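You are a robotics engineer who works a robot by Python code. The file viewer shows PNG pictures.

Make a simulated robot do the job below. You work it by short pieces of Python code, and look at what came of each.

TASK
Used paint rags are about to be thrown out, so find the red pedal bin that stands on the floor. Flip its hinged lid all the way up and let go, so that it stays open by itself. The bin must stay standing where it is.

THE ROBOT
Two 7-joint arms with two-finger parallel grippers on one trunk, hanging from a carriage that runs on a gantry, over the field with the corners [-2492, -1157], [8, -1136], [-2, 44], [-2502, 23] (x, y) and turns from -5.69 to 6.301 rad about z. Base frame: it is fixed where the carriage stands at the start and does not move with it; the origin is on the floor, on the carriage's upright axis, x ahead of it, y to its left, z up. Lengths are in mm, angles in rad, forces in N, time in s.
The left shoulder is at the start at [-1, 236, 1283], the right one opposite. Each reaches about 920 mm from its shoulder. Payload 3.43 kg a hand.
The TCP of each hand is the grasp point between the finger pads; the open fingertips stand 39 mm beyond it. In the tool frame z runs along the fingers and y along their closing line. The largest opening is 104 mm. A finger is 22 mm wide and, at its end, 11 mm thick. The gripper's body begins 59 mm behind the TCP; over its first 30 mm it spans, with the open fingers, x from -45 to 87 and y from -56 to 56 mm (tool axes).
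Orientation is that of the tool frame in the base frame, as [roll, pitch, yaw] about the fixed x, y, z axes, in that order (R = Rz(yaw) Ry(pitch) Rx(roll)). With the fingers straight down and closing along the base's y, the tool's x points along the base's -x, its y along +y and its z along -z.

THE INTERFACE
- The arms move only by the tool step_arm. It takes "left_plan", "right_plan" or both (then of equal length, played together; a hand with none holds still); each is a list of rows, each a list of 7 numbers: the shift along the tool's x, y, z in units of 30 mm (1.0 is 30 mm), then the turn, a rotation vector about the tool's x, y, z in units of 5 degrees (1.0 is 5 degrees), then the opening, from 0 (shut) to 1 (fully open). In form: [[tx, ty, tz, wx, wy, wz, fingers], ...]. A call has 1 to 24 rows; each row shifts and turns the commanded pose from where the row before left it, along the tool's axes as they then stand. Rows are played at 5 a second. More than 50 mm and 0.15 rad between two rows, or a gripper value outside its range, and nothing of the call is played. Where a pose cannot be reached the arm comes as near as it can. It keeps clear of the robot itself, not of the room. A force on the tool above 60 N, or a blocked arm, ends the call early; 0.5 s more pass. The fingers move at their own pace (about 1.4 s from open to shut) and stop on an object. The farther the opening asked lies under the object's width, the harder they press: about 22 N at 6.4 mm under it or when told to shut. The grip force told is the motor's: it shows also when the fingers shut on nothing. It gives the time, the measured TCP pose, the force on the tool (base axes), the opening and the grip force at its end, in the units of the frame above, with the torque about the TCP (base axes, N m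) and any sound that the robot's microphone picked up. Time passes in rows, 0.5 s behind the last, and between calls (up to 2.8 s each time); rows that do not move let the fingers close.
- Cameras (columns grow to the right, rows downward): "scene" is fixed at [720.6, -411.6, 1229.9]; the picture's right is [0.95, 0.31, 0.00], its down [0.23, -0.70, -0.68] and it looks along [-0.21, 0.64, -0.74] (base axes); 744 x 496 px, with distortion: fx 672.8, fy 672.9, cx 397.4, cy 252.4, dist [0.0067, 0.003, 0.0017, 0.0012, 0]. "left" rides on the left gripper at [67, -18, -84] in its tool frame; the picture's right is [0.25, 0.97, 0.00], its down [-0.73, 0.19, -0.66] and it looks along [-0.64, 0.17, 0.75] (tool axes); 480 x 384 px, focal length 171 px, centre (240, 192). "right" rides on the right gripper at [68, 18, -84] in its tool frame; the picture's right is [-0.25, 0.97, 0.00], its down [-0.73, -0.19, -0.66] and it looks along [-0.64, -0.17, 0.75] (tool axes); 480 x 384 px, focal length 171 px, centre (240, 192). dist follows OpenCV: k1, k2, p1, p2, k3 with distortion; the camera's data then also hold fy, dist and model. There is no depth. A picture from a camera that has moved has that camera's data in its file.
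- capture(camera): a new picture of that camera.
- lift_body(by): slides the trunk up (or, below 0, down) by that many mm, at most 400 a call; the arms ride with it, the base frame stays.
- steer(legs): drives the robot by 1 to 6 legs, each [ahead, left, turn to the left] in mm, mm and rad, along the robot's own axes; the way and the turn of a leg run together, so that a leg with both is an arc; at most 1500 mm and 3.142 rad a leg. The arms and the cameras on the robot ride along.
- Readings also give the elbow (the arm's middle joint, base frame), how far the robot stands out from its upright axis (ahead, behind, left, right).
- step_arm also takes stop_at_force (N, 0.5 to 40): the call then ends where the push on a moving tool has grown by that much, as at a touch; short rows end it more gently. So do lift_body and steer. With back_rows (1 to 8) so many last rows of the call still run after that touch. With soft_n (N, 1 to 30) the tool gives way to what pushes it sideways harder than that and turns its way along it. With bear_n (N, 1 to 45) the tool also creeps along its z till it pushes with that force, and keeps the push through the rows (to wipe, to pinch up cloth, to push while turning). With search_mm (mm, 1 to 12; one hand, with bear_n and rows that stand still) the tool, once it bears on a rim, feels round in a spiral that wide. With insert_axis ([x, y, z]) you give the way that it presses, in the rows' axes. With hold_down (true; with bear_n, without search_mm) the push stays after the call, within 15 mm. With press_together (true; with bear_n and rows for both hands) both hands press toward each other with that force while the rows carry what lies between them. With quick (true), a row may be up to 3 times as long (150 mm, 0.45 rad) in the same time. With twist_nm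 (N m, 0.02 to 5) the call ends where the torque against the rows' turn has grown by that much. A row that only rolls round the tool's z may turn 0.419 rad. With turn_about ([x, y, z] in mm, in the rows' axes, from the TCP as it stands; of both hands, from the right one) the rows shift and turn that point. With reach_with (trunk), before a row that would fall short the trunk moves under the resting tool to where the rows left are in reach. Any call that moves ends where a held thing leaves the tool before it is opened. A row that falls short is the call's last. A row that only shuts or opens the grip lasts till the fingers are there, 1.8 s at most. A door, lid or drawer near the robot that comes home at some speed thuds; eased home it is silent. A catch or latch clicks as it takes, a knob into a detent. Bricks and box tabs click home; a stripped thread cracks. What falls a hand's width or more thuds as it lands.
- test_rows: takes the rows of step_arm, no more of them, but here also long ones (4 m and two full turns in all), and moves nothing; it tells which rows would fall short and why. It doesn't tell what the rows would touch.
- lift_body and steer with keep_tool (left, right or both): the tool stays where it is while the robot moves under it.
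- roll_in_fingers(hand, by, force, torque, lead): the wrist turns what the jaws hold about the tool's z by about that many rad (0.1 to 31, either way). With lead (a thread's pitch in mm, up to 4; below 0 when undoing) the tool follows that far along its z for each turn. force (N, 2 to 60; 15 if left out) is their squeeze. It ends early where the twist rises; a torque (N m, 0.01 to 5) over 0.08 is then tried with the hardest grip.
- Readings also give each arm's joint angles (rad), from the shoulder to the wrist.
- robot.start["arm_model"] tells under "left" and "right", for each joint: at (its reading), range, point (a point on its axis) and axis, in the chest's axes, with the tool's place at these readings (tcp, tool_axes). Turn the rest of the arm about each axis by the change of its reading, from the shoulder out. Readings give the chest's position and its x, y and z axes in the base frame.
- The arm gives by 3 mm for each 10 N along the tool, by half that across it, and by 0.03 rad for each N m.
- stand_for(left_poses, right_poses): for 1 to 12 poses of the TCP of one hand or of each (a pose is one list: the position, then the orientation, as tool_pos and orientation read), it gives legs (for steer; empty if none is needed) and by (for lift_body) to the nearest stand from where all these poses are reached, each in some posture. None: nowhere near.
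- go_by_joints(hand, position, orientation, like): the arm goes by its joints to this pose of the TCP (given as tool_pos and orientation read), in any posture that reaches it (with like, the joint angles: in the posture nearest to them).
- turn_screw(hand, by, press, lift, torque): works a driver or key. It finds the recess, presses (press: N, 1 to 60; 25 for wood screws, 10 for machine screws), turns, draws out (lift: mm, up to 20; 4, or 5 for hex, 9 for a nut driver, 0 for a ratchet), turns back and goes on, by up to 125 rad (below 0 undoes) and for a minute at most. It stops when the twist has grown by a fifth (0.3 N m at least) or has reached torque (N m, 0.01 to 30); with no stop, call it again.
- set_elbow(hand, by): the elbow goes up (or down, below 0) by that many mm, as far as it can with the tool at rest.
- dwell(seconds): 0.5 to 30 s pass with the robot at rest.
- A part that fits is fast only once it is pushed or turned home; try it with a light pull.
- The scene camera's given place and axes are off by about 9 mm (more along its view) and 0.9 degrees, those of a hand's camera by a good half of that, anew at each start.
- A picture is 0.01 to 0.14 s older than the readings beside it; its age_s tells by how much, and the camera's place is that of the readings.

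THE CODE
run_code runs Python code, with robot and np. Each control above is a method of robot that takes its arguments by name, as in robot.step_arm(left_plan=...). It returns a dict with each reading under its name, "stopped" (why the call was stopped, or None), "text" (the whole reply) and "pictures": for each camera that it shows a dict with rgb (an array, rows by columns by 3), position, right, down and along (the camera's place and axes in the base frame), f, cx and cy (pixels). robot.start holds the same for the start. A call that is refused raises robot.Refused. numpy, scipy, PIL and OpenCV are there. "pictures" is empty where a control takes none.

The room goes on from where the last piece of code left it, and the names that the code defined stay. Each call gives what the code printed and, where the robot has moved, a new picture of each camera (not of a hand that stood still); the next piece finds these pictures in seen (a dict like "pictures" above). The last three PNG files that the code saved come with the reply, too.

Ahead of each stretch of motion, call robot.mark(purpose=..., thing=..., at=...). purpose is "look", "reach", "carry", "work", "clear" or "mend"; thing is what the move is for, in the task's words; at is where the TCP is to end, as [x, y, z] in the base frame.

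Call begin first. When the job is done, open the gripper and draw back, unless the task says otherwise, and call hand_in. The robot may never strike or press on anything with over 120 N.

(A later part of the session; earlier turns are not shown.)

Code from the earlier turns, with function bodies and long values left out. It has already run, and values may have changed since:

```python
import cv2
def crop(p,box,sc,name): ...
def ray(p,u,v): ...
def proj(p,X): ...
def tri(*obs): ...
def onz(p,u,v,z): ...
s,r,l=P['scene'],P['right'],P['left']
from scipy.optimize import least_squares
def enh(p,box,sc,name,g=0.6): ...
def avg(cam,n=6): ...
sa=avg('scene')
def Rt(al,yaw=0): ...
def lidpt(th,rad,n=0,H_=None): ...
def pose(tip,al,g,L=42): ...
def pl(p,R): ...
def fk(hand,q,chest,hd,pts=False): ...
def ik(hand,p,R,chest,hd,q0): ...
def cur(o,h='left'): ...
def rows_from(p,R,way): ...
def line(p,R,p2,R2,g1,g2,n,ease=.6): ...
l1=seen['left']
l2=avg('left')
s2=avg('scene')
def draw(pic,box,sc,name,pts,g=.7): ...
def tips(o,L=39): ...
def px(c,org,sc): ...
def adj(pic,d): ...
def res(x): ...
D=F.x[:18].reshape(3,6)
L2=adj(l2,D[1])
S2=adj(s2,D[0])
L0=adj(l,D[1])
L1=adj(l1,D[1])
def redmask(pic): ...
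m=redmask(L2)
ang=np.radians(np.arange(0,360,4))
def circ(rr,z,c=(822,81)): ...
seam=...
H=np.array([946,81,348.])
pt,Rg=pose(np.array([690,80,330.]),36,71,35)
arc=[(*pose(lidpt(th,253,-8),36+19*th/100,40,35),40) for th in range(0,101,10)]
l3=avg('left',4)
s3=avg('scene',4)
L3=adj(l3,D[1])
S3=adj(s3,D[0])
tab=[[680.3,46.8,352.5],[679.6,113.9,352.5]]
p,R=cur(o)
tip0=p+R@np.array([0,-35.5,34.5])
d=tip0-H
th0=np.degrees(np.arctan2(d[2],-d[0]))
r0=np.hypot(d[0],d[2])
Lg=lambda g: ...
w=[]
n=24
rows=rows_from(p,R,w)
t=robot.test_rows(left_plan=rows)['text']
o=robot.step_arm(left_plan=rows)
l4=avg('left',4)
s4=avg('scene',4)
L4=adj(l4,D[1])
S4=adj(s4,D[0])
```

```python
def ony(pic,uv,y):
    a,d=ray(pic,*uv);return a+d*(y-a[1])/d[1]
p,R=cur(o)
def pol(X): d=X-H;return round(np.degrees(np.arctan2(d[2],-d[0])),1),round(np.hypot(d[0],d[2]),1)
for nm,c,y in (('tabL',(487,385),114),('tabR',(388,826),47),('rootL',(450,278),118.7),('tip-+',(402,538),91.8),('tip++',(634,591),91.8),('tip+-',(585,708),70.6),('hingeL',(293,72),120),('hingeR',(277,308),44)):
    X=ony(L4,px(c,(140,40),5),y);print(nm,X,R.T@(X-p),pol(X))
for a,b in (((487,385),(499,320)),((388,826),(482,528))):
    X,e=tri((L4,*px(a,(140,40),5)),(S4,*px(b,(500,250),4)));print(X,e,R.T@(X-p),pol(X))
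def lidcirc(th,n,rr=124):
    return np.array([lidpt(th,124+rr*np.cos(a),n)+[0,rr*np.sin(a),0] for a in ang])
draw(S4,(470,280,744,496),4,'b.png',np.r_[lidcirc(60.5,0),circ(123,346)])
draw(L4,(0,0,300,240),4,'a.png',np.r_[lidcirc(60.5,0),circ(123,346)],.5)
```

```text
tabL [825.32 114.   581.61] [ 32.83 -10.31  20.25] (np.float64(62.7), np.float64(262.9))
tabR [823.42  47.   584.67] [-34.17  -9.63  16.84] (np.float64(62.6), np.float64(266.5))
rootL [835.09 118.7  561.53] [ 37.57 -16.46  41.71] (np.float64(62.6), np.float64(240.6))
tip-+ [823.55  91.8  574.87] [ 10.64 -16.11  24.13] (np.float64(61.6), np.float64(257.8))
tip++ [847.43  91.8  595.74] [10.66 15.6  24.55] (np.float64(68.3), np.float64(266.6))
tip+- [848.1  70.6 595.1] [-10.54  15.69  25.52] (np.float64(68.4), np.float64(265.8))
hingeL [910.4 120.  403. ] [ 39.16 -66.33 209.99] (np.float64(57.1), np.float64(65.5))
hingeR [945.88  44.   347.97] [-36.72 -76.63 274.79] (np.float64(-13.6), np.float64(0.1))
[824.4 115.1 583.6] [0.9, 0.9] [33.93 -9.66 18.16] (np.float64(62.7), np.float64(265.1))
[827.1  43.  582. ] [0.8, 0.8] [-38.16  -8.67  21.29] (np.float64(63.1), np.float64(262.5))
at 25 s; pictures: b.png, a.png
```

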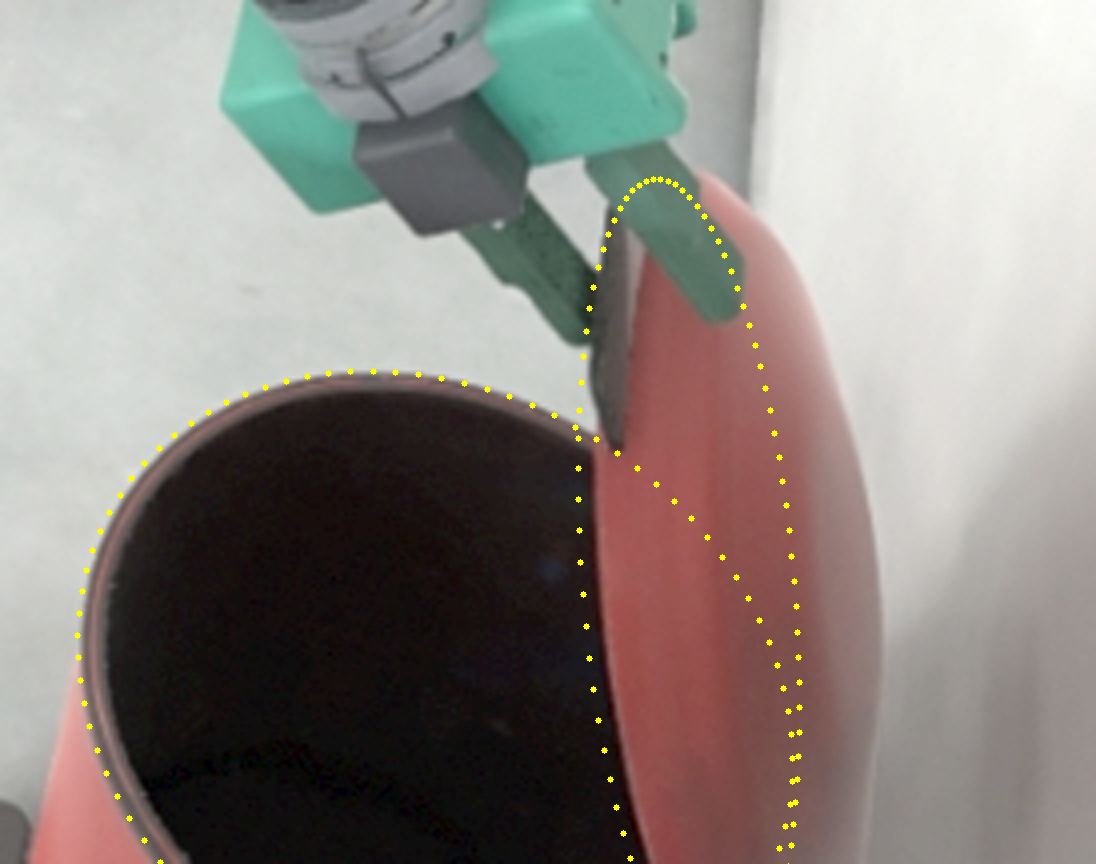

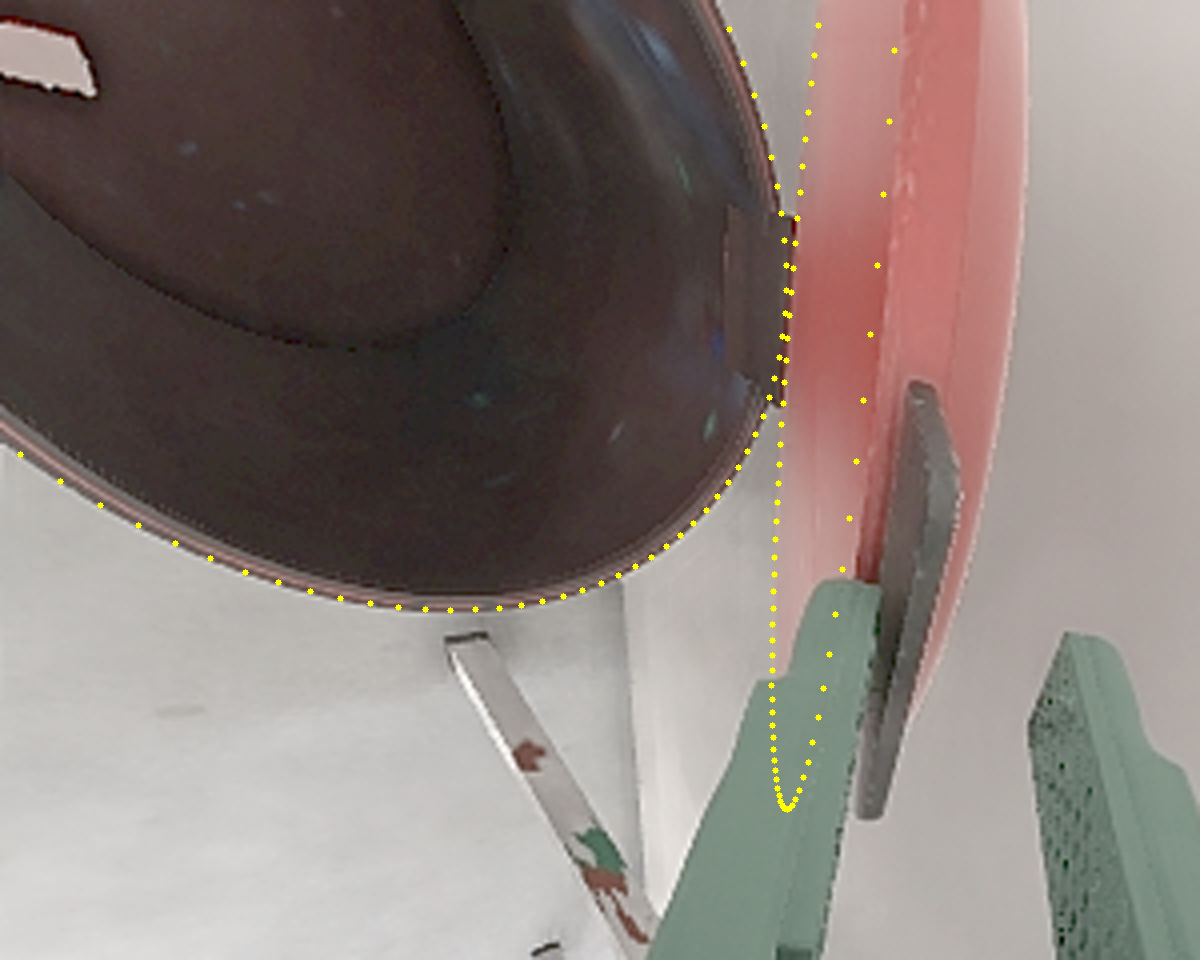

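```python
p,R=cur(o)
Lg=lambda g:np.interp(g,[18,30],[22.5,25.5])
th0,r0=pol(p+R@np.array([0,-15.5,25.5]));print(th0,r0)
w=[];n=15
for i in range(1,n+1):
    u=i/n;u=u-.75*np.sin(2*np.pi*u)/(2*np.pi);th=th0+(91-th0)*u
    rad=np.interp(u,[0,.6],[r0,249]);al=48+9*u;g=np.interp(u,[0,.5],[30,18])
    w.append((*pose(lidpt(th,rad),al,g+1,Lg(g)),g))
rows=rows_from(p,R,w)
t=robot.test_rows(left_plan=rows_from(p,R,w+[(*pose(lidpt(97,249),57,19,22.5),18)]))['text'];print(t)
if t.startswith('every'):
    robot.mark(purpose='work',thing='lid of the red pedal bin',at=w[-1][0].tolist())
    o=robot.step_arm(left_plan=rows);print(w[-1][0],o['text'])
    l5=avg('left',4);s5=avg('scene',4);L5=adj(l5,D[1]);S5=adj(s5,D[0])
    draw(L5,(140,40,340,240),5,'a.png',tips(o,22.5))
    draw(S5,(544,250,744,496),4,'b.png',tips(o,22.5))
```

```text
61.8 256.6
every row is in reach
[946.06  81.   621.01] clock: 29.3
left_tool_pos: [944.8, 82.4, 621.2]
left_orientation: [2.563, -0.001, 1.571]
left_contact_force: [0.4, -0.2, 0.2]
left_ft_torque: [-0.07, 0.26, 0.1]
left_finger_gap: 21.3
left_gripper_force: 0.6
left_joint angles: [0.977, 0.586, 0.473, 0.565, 0.302, -1.234, -1.159]
left_elbow: [448.9, 105.2, 815.4]
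right_tool_pos: [57.7, -325.3, 456.8]
right_orientation: [3.14, -0.001, 2.104]
right_contact_force: [-0.9, 0.6, -0.3]
right_ft_torque: [-0.03, 0.0, 0.03]
right_finger_gap: 103.7
right_gripper_force: 0.0
right_joint angles: [-0.374, -0.555, 0.578, 1.567, 0.63, -1.939, 1.004]
right_elbow: [-241.0, -90.2, 698.7]
left joints allow a turn about the tool's z of: [1.745, -4.189]
trunk travel left (down, up): [-12.0, 628.0]
robot x, y, heading: [-2.3, -0.9, -1.039]
stands out: [439.0, 165.0, 889.0, 341.0]
chest position: [-1.0, 0.3, 998.4]
chest axes: [[0.5079, -0.8614, 0.0001], [0.8614, 0.5079, 0.0002], [-0.0002, 0.0, 1.0]]
at 29 s; pictures: scene, left, a.png, b.png
```

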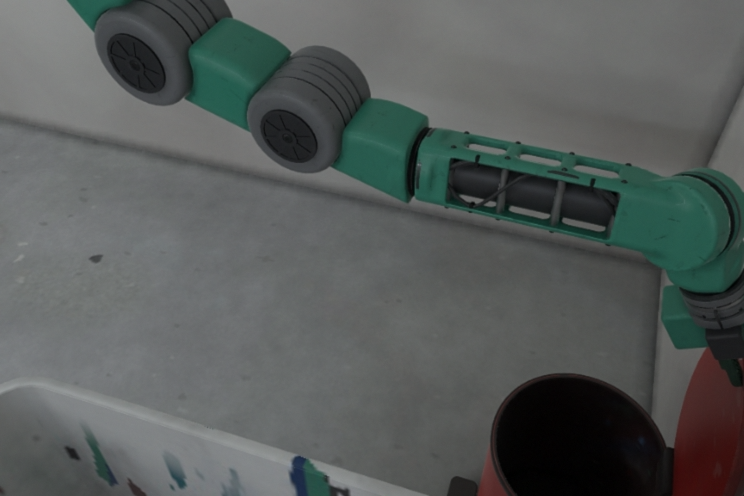

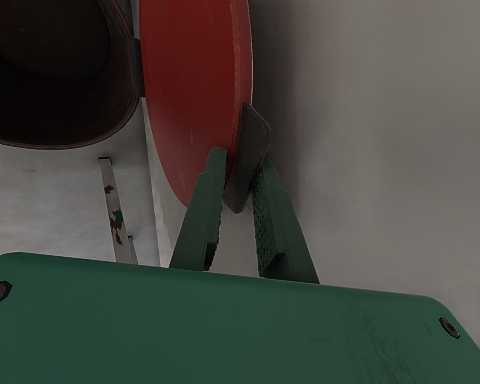

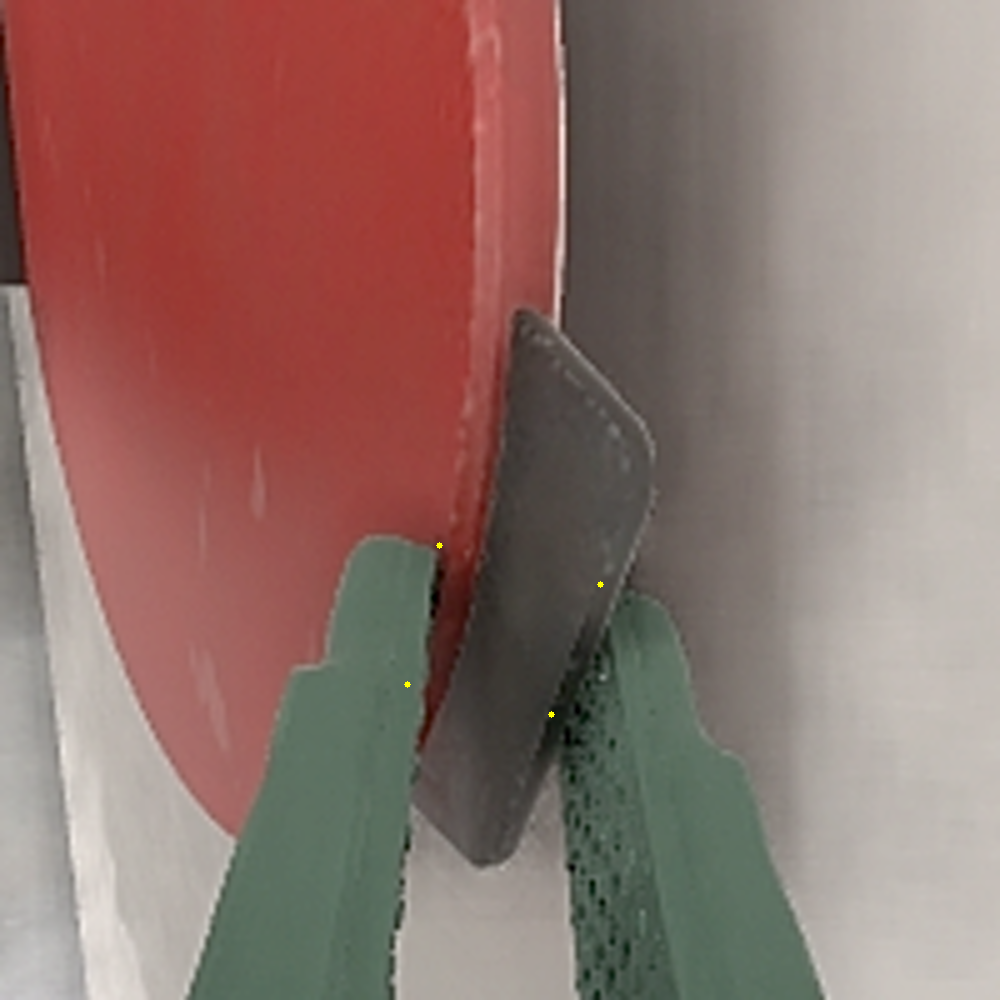

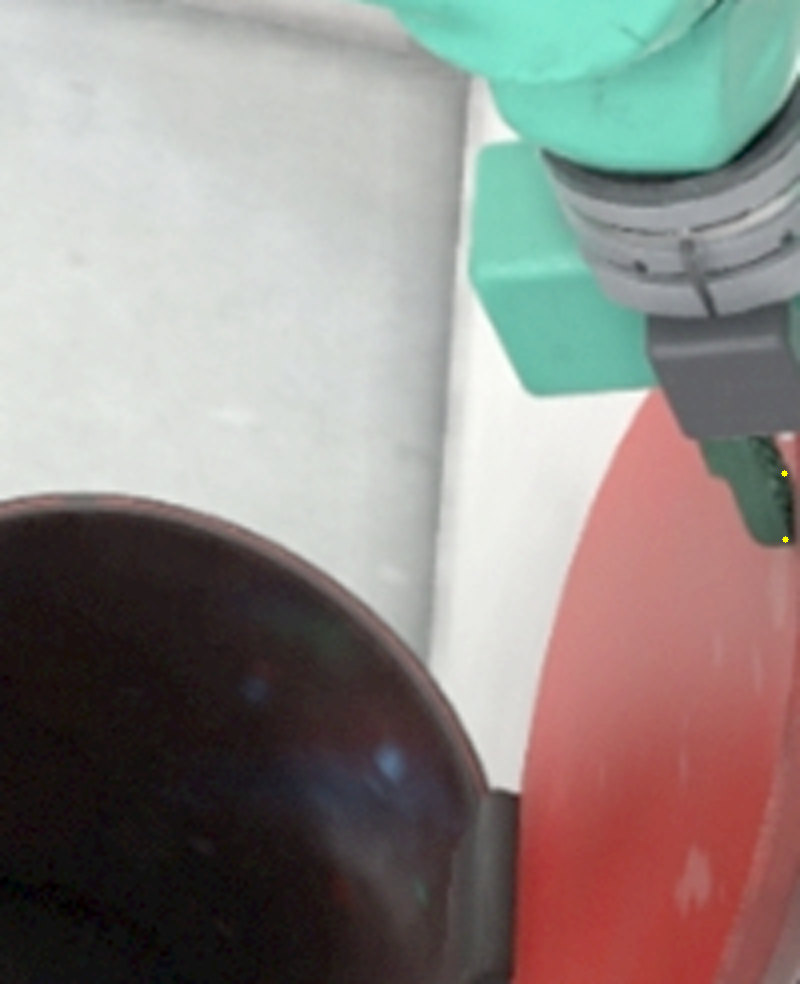

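```python
p,R=cur(o)
for nm,c,y in (('tabL',(658,432),114),('tabR',(487,872),47),('rootL',(522,310),118.7),('tip-+',(440,550),93),('tip++',(625,592),93),('rim',(455,520),93)):
    X=ony(L5,px(c,(140,40),5),y);print(nm,X,R.T@(X-p),pol(X))
o=robot.dwell(seconds=0.8);print({k:v for k,v in o.items() if k.startswith('left')})
draw(S5,(470,280,744,496),4,'b.png',np.r_[lidcirc(91,0),circ(123,346)])
draw(L5,(0,0,300,240),4,'a.png',np.r_[lidcirc(91,0),circ(123,346)],.5)
a=s4['rgb'][365:496,440:600].astype(np.float32).mean(2);b=s5['rgb'][365:496,440:600].astype(np.float32).mean(2);print(cv2.phaseCorrelate(a,b))
```

```text
tabL [964.95 114.   609.31] [31.58 10.36 21.  ] (np.float64(94.1), np.float64(262.0))
tabR [957.65  47.   614.92] [-35.41   7.34  12.26] (np.float64(92.5), np.float64(267.2))
rootL [959.49 118.7  586.67] [36.26 -6.6  36.98] (np.float64(93.2), np.float64(239.0))
tip-+ [948.19  93.   597.03] [ 10.58 -10.38  22.1 ] (np.float64(90.5), np.float64(249.0))
tip++ [969.13  93.   610.05] [10.58 14.27 22.65] (np.float64(95.0), np.float64(263.1))
rim [954.63  93.   589.98] [10.57 -8.85 31.52] (np.float64(92.0), np.float64(242.1))
{'left_tool_pos': [944.6, 82.3, 621.3], 'left_orientation': [2.566, 0.001, 1.574], 'left_contact_force': [0.8, 0.3, 2.5], 'left_mean force': [-0.16, 0.12, 1.61], 'left_ft_torque': [-0.02, 0.09, 0.03], 'left_finger_gap': 20.8, 'left_gripper_force': 8.5, 'left_joint angles': [0.976, 0.592, 0.473, 0.56, 0.302, -1.237, -1.152], 'left_elbow': [452.0, 103.8, 820.6]}
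((-0.0411420392472337, 0.492732859297476), 0.9781524312054669)
at 30 s; pictures: scene, b.png, a.png
```

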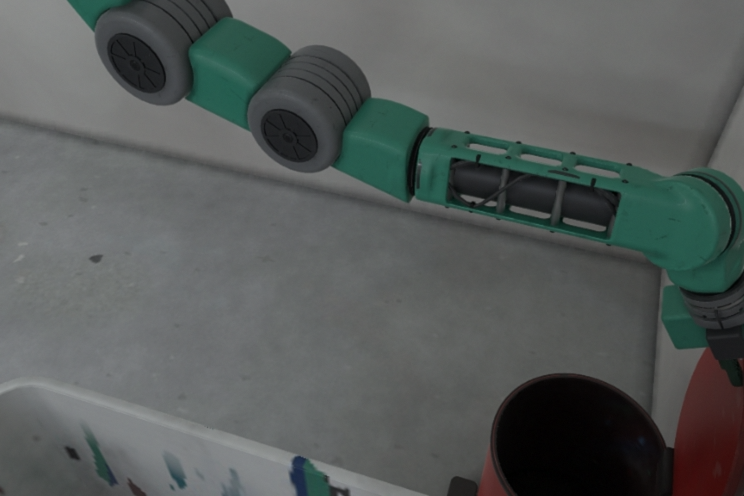

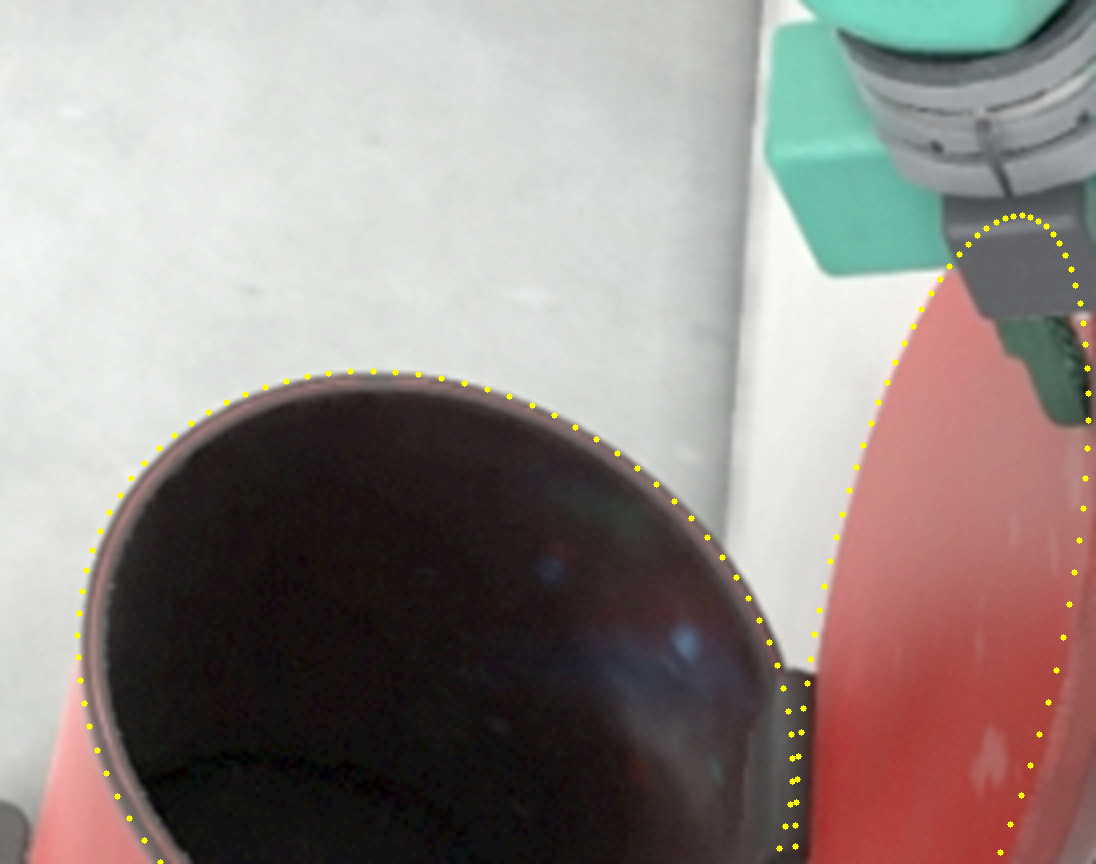

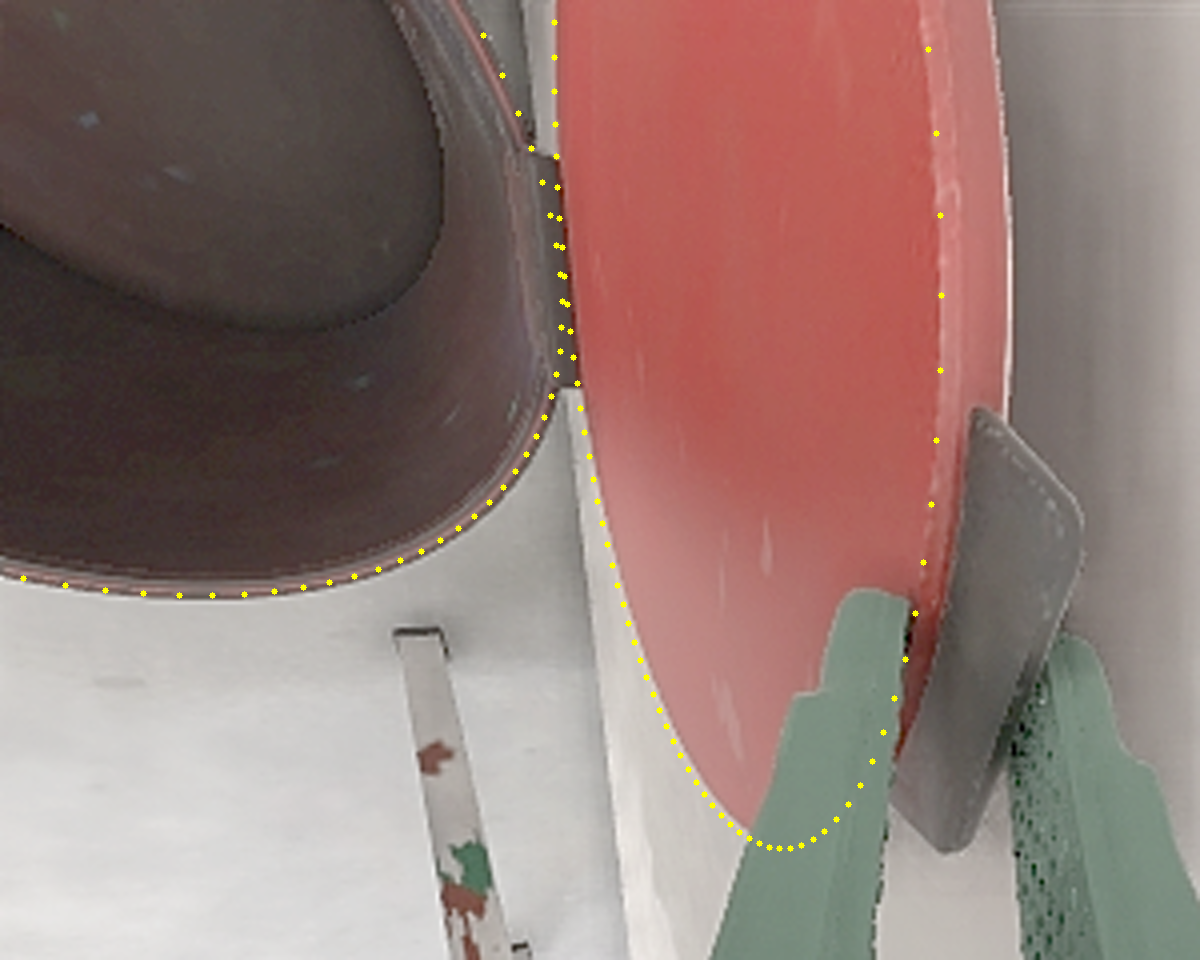

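```python
p,R=cur(o)
th0,r0=pol(p+R@np.array([0,-10.9,22.8]));print(th0,r0)
w=[]
for u,g in ((.1,25),(.3,28),(.55,28),(.8,28),(1,28)):
    w.append((*pose(lidpt(th0+(92.7-th0)*u,r0-1*u),57+1*u,21.8+7.2*u,22.8+2.2*u),g))
rows=rows_from(p,R,w)
robot.mark(purpose='work',thing='lid of the red pedal bin',at=w[-1][0].tolist())
o=robot.step_arm(left_plan=rows);print(w[-1][0],o['text'])
l6=avg('left',4);s6=avg('scene',4);L6=adj(l6,D[1]);S6=adj(s6,D[0])
draw(L6,(140,40,340,240),5,'a.png',lidcirc(94,0))
draw(S6,(470,280,744,496),4,'b.png',np.r_[lidcirc(94,0),circ(123,346)])
```

```text
90.4 248.2
[956.69  81.   623.81] clock: 31.8
left_tool_pos: [958.0, 80.8, 623.5]
left_orientation: [2.584, 0.006, 1.57]
left_contact_force: [0.2, 0.0, 0.5]
left_ft_torque: [0.0, 0.02, 0.0]
left_finger_gap: 27.4
left_gripper_force: 0.1
left_joint angles: [0.977, 0.703, 0.401, 0.482, 0.302, -1.211, -1.169]
left_elbow: [468.8, 105.8, 836.3]
right_tool_pos: [57.2, -325.2, 456.7]
right_orientation: [3.14, -0.001, 2.104]
right_contact_force: [0.5, -0.9, 0.1]
right_ft_torque: [0.02, -0.02, 0.0]
right_finger_gap: 103.7
right_gripper_force: 0.1
right_joint angles: [-0.374, -0.555, 0.578, 1.567, 0.628, -1.939, 1.004]
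right_elbow: [-241.0, -90.2, 698.7]
left joints allow a turn about the tool's z of: [1.745, -4.189]
trunk travel left (down, up): [-12.0, 628.0]
robot x, y, heading: [-2.3, -0.9, -1.039]
stands out: [446.0, 165.0, 901.0, 342.0]
chest position: [-1.4, 0.3, 998.4]
chest axes: [[0.5079, -0.8614, 0.0], [0.8614, 0.5079, 0.0], [0.0001, 0.0, 1.0]]
at 32 s; pictures: scene, left, a.png, b.png
```

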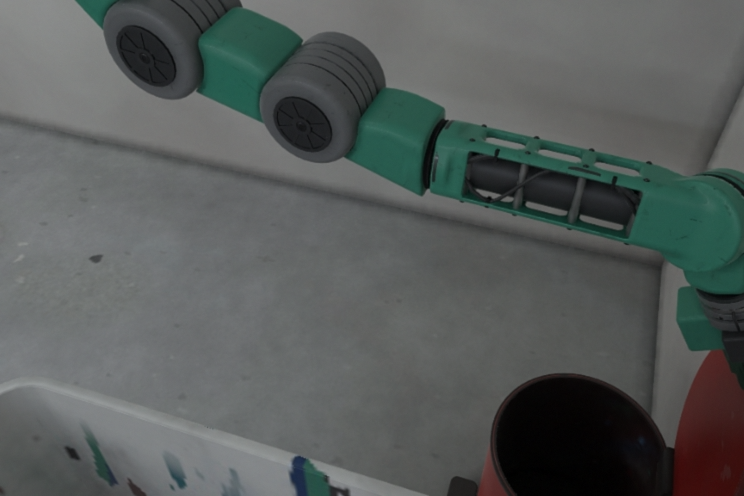

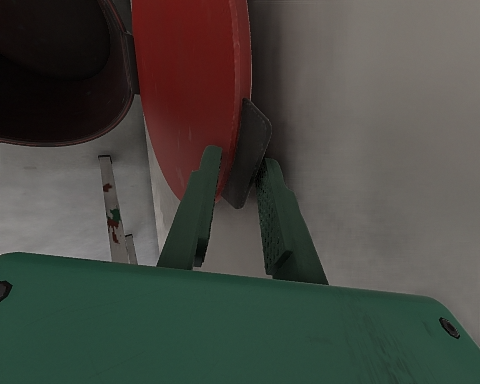

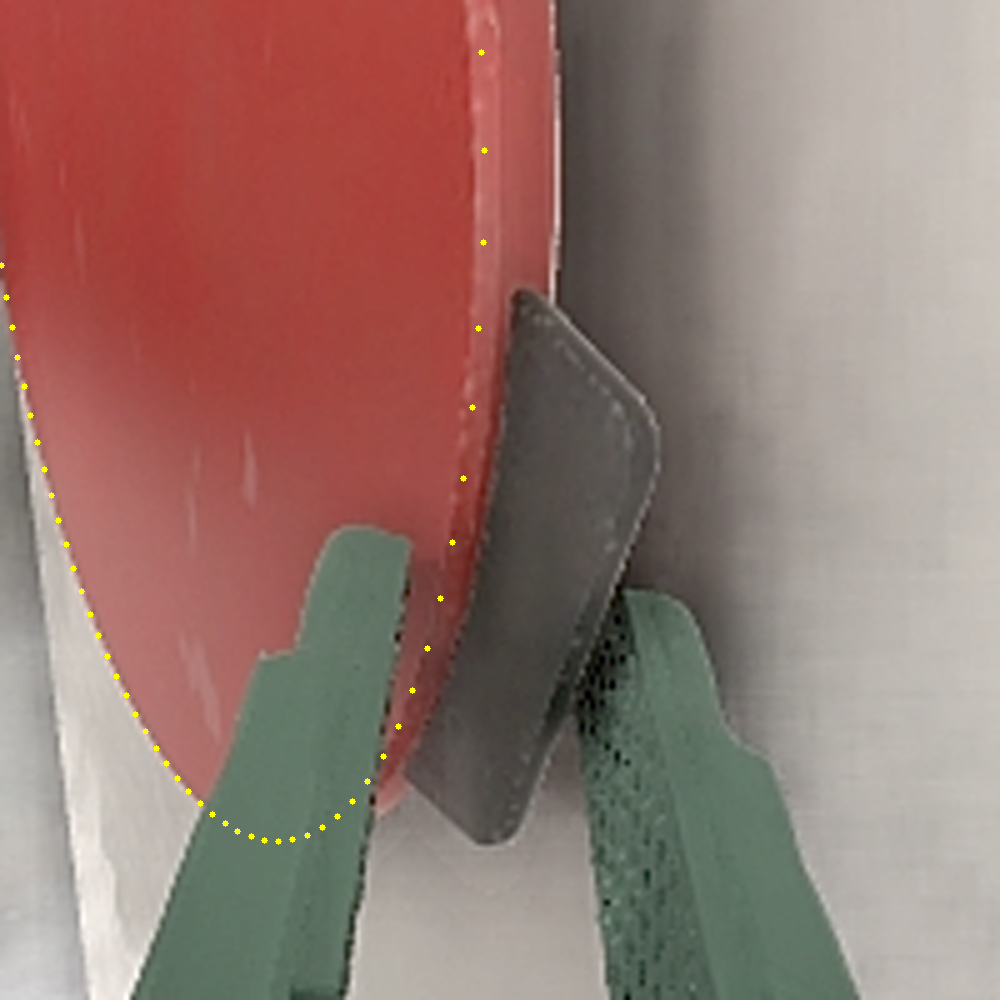

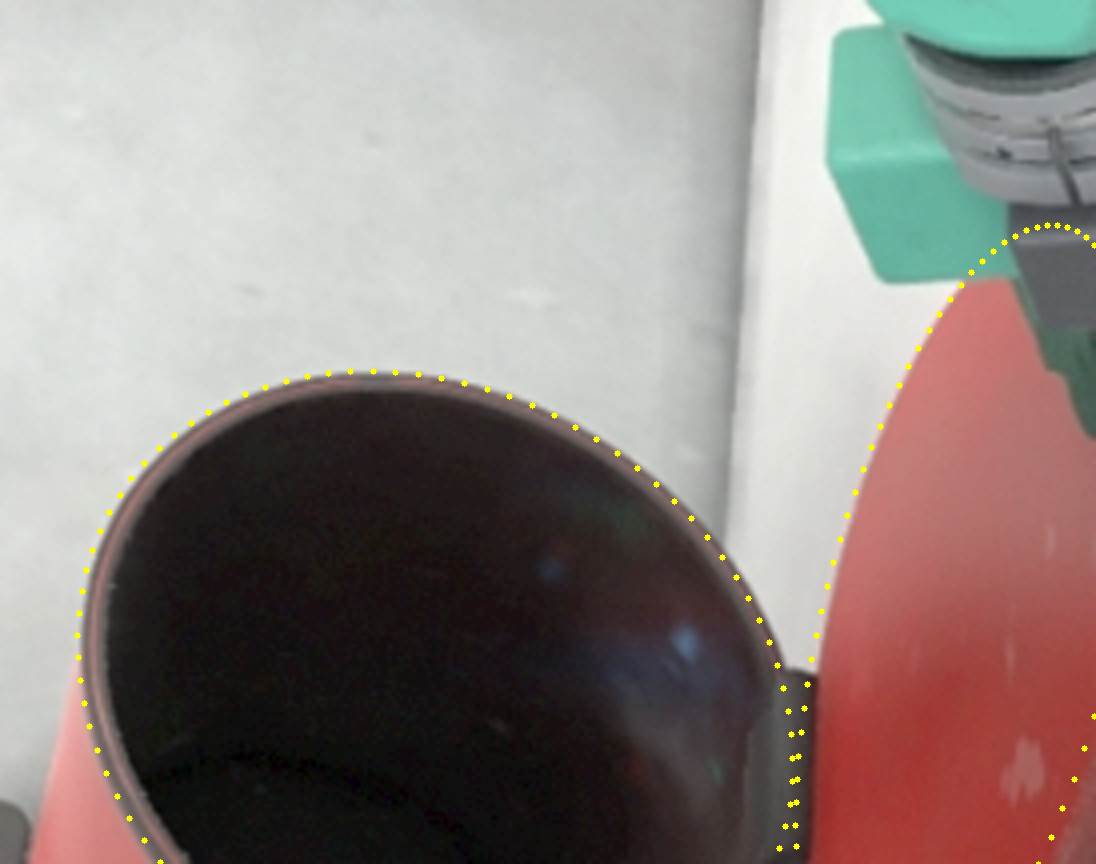

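```python
p,R=cur(o)
for nm,c,y in (('tabL',(662,410),114),('tabR',(490,852),47),('rootL',(523,290),118.7),('tip-+',(411,541),91.4),('tip++',(625,591),91.4)):
    X=ony(L6,px(c,(140,40),5),y);print(nm,X,R.T@(X-p),pol(X))
o=robot.dwell(seconds=1.0);print(o['left_mean force'],o['left_ft_torque'])
s7=avg('scene',4);l7=avg('left',4)
def edge(pic,rows_=(380,400,420)):
    out=[]
    for v in rows_:
        a=pic['rgb'][v-1:v+2,665:744].astype(float).mean(0);k=a[:,0]-a[:,1];h=(np.median(k[-8:])+k[:5].mean())/2
        i=np.argmax(k>h);out.append(665+i-1+(h-k[i-1])/(k[i]-k[i-1]))
    return np.array(out)
def binshift(a,b): return np.round(cv2.phaseCorrelate(a['rgb'][368:496,440:600].astype(np.float32).mean(2),b['rgb'][368:496,440:600].astype(np.float32).mean(2))[0],2)
print(edge(s5),edge(s6),edge(s7),binshift(s4,s7))
draw(l7,(200,90,300,220),9,'a.png',[],.5);draw(l5,(200,90,300,220),9,'b.png',[],.5)
```

```text
tabL [977.77 114.   608.97] [33.3   9.17 22.6 ] (np.float64(96.9), np.float64(262.9))
tabR [969.52  47.   615.5 ] [-33.74   5.46  13.07] (np.float64(95.0), np.float64(268.5))
rootL [971.13 118.7  586.2 ] [38.13 -8.5  38.39] (np.float64(96.0), np.float64(239.5))
tip-+ [955.58  91.4  597.18] [ 10.76 -15.96  21.  ] (np.float64(92.2), np.float64(249.4))
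tip++ [979.95  91.4  612.15] [10.69 12.65 21.19] (np.float64(97.3), np.float64(266.3))
[0.07, -0.14, -0.21] [0.01, 0.02, -0.01]
[665.19 682.66 678.04] [664.6  684.62 678.95] [664.69 684.57 678.92] [ 0.01 -0.02]
at 33 s; pictures: scene, a.png, b.png
```

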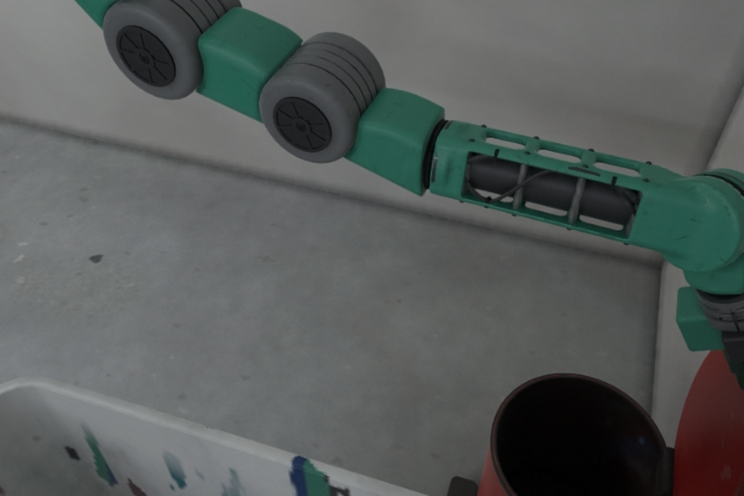

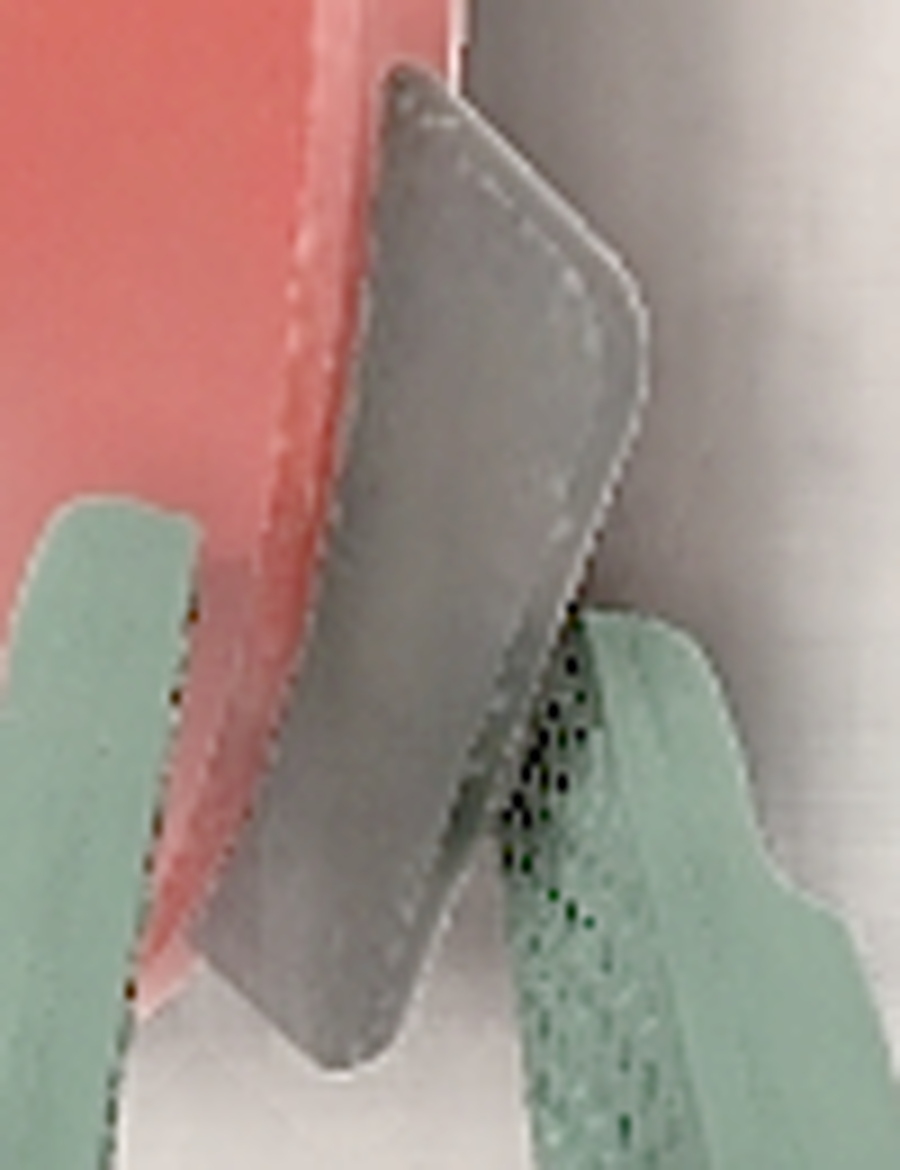

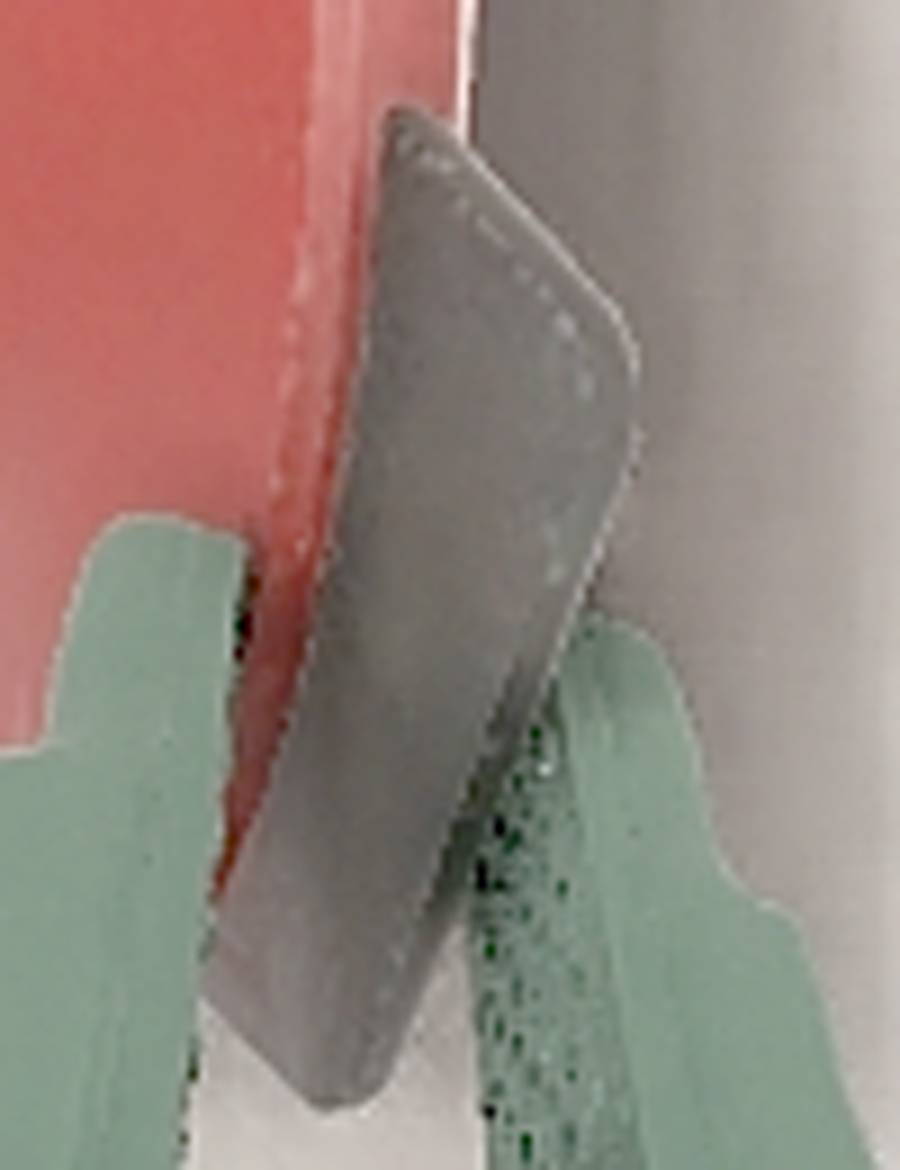

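```python
p,R=cur(o)
tg=p+np.array([8,0,-.6])
robot.mark(purpose='work',thing='lid of the red pedal bin',at=tg.tolist())
o=robot.step_arm(left_plan=rows_from(p,R,line(p,R,tg,R,28,28,5,0)),stop_at_force=2.0);print(o['text'])
l8=avg('left',4);s8=avg('scene',4);L8=adj(l8,D[1]);S8=adj(s8,D[0])
print(edge(s7),edge(s8),binshift(s4,s8))
draw(l8,(200,90,300,220),9,'a.png',[],.5)
draw(S8,(470,280,744,496),4,'b.png',np.r_[lidcirc(94,0),circ(123,346)])
```

```text
clock: 34.1
left_tool_pos: [961.2, 79.4, 622.8]
left_orientation: [2.583, 0.006, 1.569]
left_contact_force: [0.0, -0.5, -0.5]
left_ft_torque: [0.01, -0.01, 0.0]
left_finger_gap: 27.4
left_gripper_force: 0.1
left_joint angles: [0.977, 0.733, 0.38, 0.463, 0.298, -1.199, -1.173]
left_elbow: [472.0, 106.8, 837.8]
right_tool_pos: [57.1, -325.3, 456.7]
right_orientation: [3.14, -0.001, 2.104]
right_contact_force: [-0.2, 0.5, 0.2]
right_ft_torque: [0.0, 0.03, 0.03]
right_finger_gap: 103.7
right_gripper_force: 0.1
right_joint angles: [-0.374, -0.555, 0.578, 1.567, 0.628, -1.939, 1.004]
right_elbow: [-241.0, -90.2, 698.7]
left joints allow a turn about the tool's z of: [1.745, -4.189]
trunk travel left (down, up): [-12.0, 628.0]
robot x, y, heading: [-2.2, -0.9, -1.039]
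stands out: [448.0, 165.0, 904.0, 342.0]
chest position: [-1.4, 0.3, 998.4]
chest axes: [[0.5079, -0.8614, 0.0], [0.8614, 0.5079, -0.0001], [0.0001, 0.0, 1.0]]
stopped in row 4 (left hand): the force on the tool changed by as much as was asked; the commanded pose now lies on the row's line, as far along as the tool got
[664.69 684.57 678.92] [691.62 684.58 678.95] [-0.02 -0.  ]
at 34 s; pictures: scene, left, a.png, b.png
```

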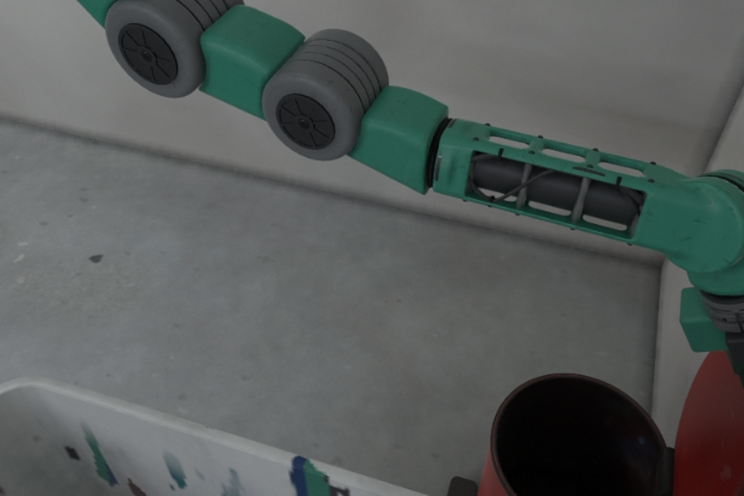

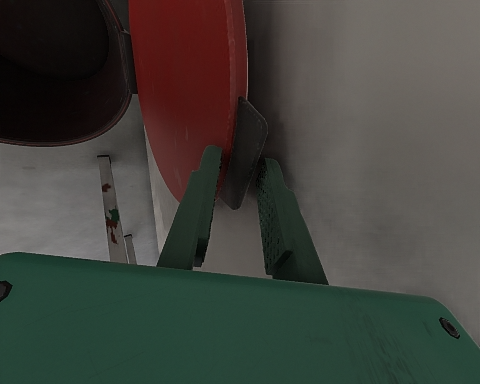

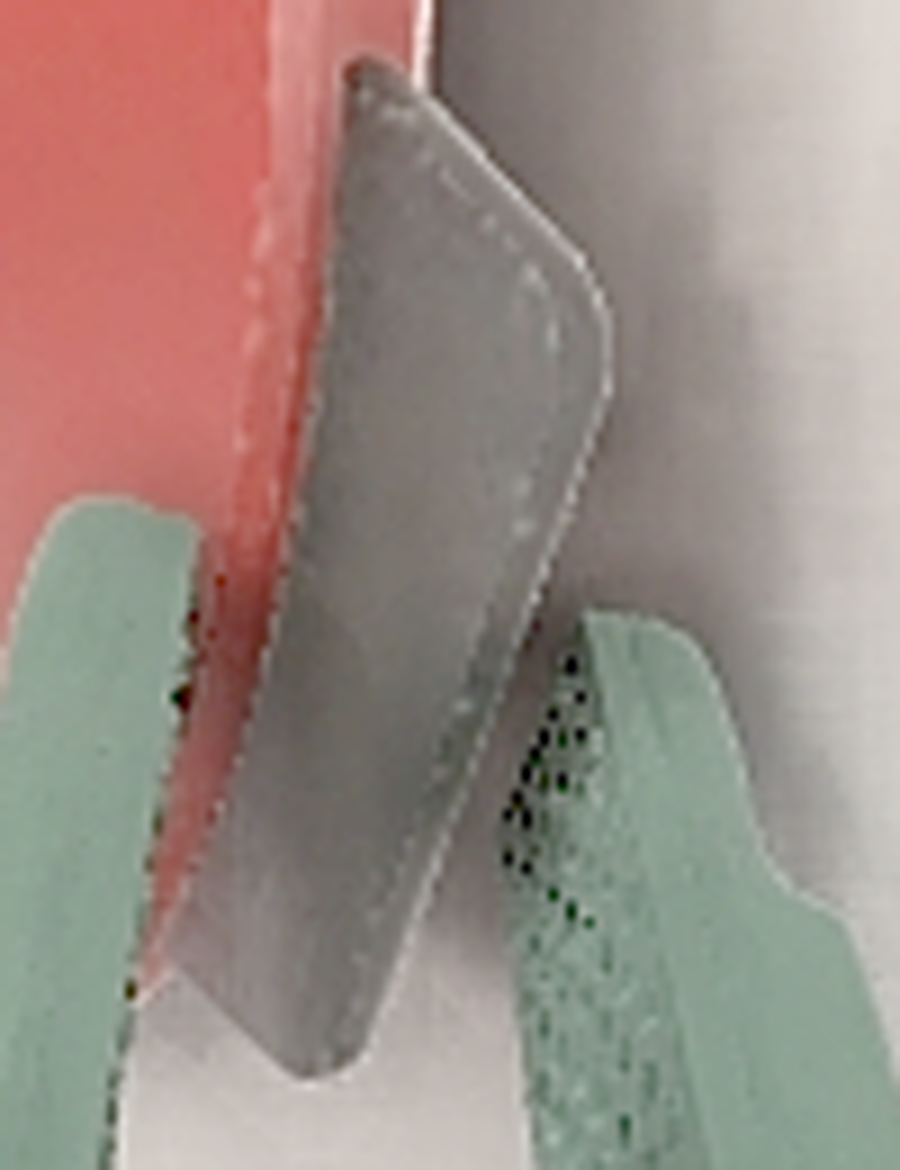

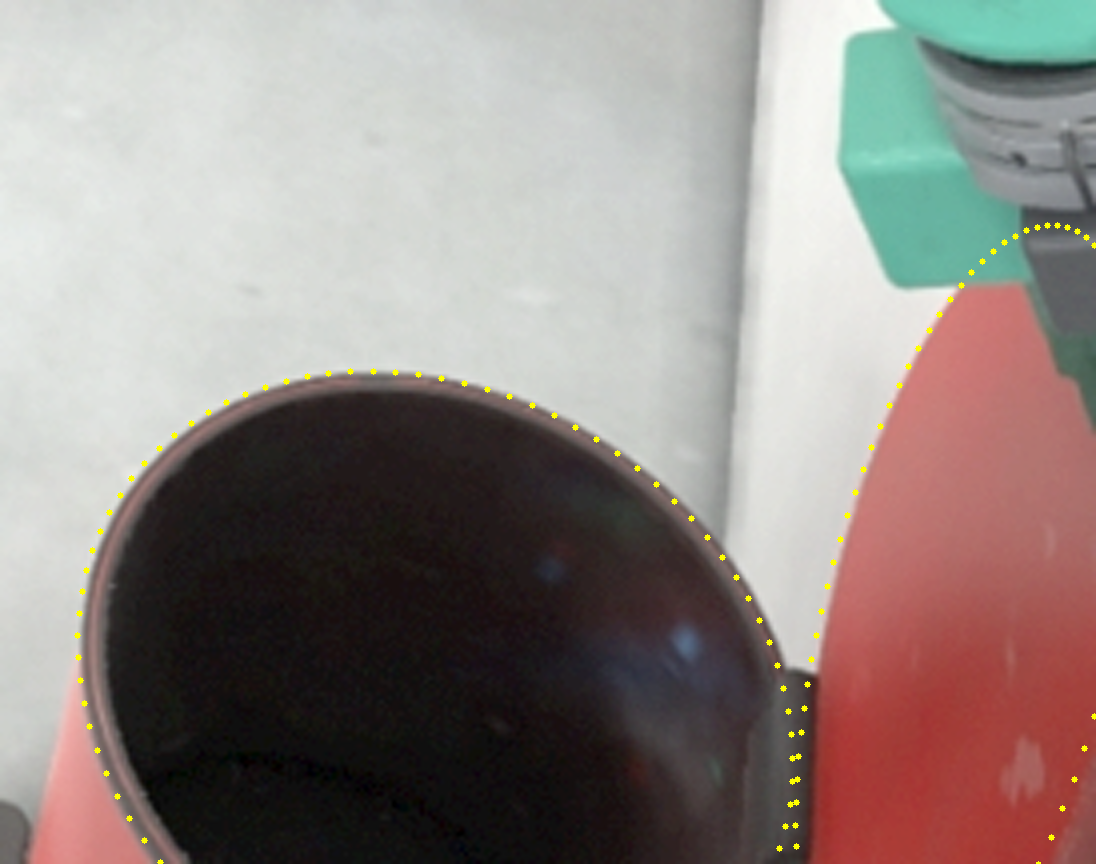

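```python
p,R=cur(o)
c1=p-R[:,2]*80;end=np.array([700,95,700.]);w=[];n=14
for i in range(1,n+1):
    u=i/n;u=u-.8*np.sin(2*np.pi*u)/(2*np.pi)
    q=(1-u)**2*p+2*u*(1-u)*c1+u*u*end
    w.append((q,R,np.interp(p[0]-q[0],[12,150],[28,104])))
rows=rows_from(p,R,w);t=robot.test_rows(left_plan=rows)['text'];print(t,max(np.linalg.norm(r_[:3])*30 for r_ in rows))
if t.startswith('every'):
    robot.mark(purpose='clear',thing='lid of the red pedal bin',at=end.tolist())
    o=robot.step_arm(left_plan=rows);print(o['text'])
    s9=avg('scene',4);print(edge(s8),edge(s9),binshift(s4,s9))
    f=lambda q:q['rgb'][464:496,440:480].astype(np.float32).mean(2)
    print('pedal shift px',cv2.phaseCorrelate(f(sa),f(s9)))
```

```text
every row is in reach 38.38523376601535
clock: 37.2
left_tool_pos: [700.4, 96.4, 702.0]
left_orientation: [2.582, -0.002, 1.571]
left_contact_force: [0.8, 0.3, -0.6]
left_ft_torque: [0.02, 0.01, -0.02]
left_finger_gap: 103.5
left_gripper_force: 0.1
left_joint angles: [0.977, -0.539, 1.094, 1.497, 0.531, -1.805, -0.953]
left_elbow: [236.4, 119.3, 739.9]
right_tool_pos: [57.1, -325.3, 456.7]
right_orientation: [3.14, -0.001, 2.104]
right_contact_force: [1.3, 0.0, 0.8]
right_ft_torque: [-0.01, 0.02, -0.01]
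right_finger_gap: 103.7
right_gripper_force: 0.0
right_joint angles: [-0.374, -0.553, 0.578, 1.567, 0.628, -1.939, 1.004]
right_elbow: [-241.0, -90.2, 698.7]
left joints allow a turn about the tool's z of: [2.094, -4.014]
trunk travel left (down, up): [-12.0, 628.0]
robot x, y, heading: [-2.3, -0.9, -1.039]
stands out: [373.0, 165.0, 722.0, 342.0]
chest position: [-1.5, 0.3, 998.4]
chest axes: [[0.5079, -0.8614, -0.0001], [0.8614, 0.5079, -0.0001], [0.0001, 0.0, 1.0]]
[691.62 684.58 678.95] [692.62 684.88 679.12] [-0.01  0.01]
pedal shift px ((-0.10171871189548654, -0.07620042997475096), 0.9992414839565754)
at 37 s; pictures: scene, left
```

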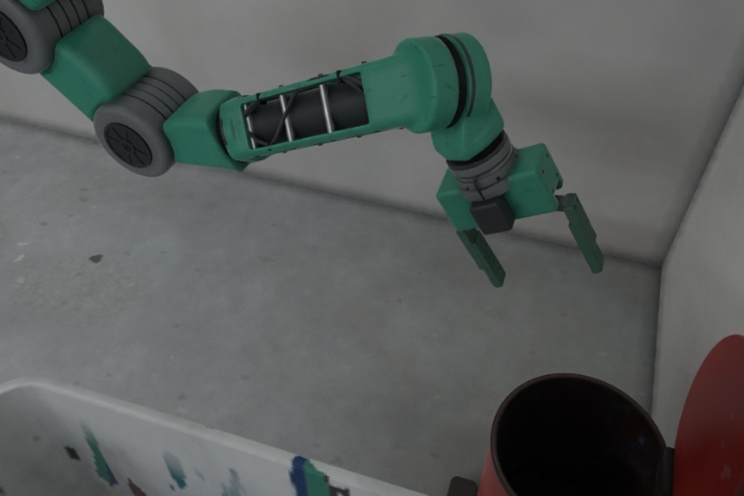

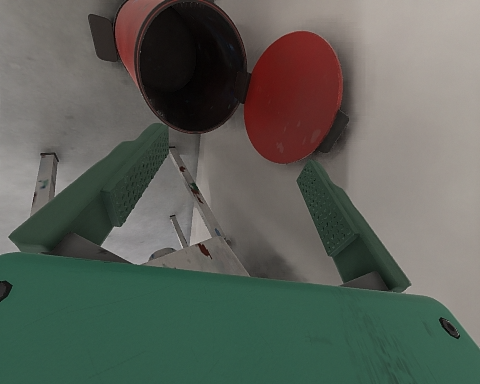

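```python
o=robot.dwell(seconds=2);s10=avg('scene',4);l10=avg('left',4)
f=lambda q:q['rgb'][452:492,704:744].astype(np.float32).mean(2)
print(edge(s9),edge(s10),binshift(s4,s10),cv2.phaseCorrelate(f(s8),f(s10)))
draw(adj(l10,D[1]),(80,0,380,190),4,'a.png',np.r_[lidcirc(95,0),circ(123,346)][::2])
```

```text
[692.62 684.88 679.12] [692.61 684.82 679.15] [-0.  0.] ((-0.0489448804677437, -0.11928983597967502), 0.9039877504110336)
at 39 s; pictures: scene, a.png
```

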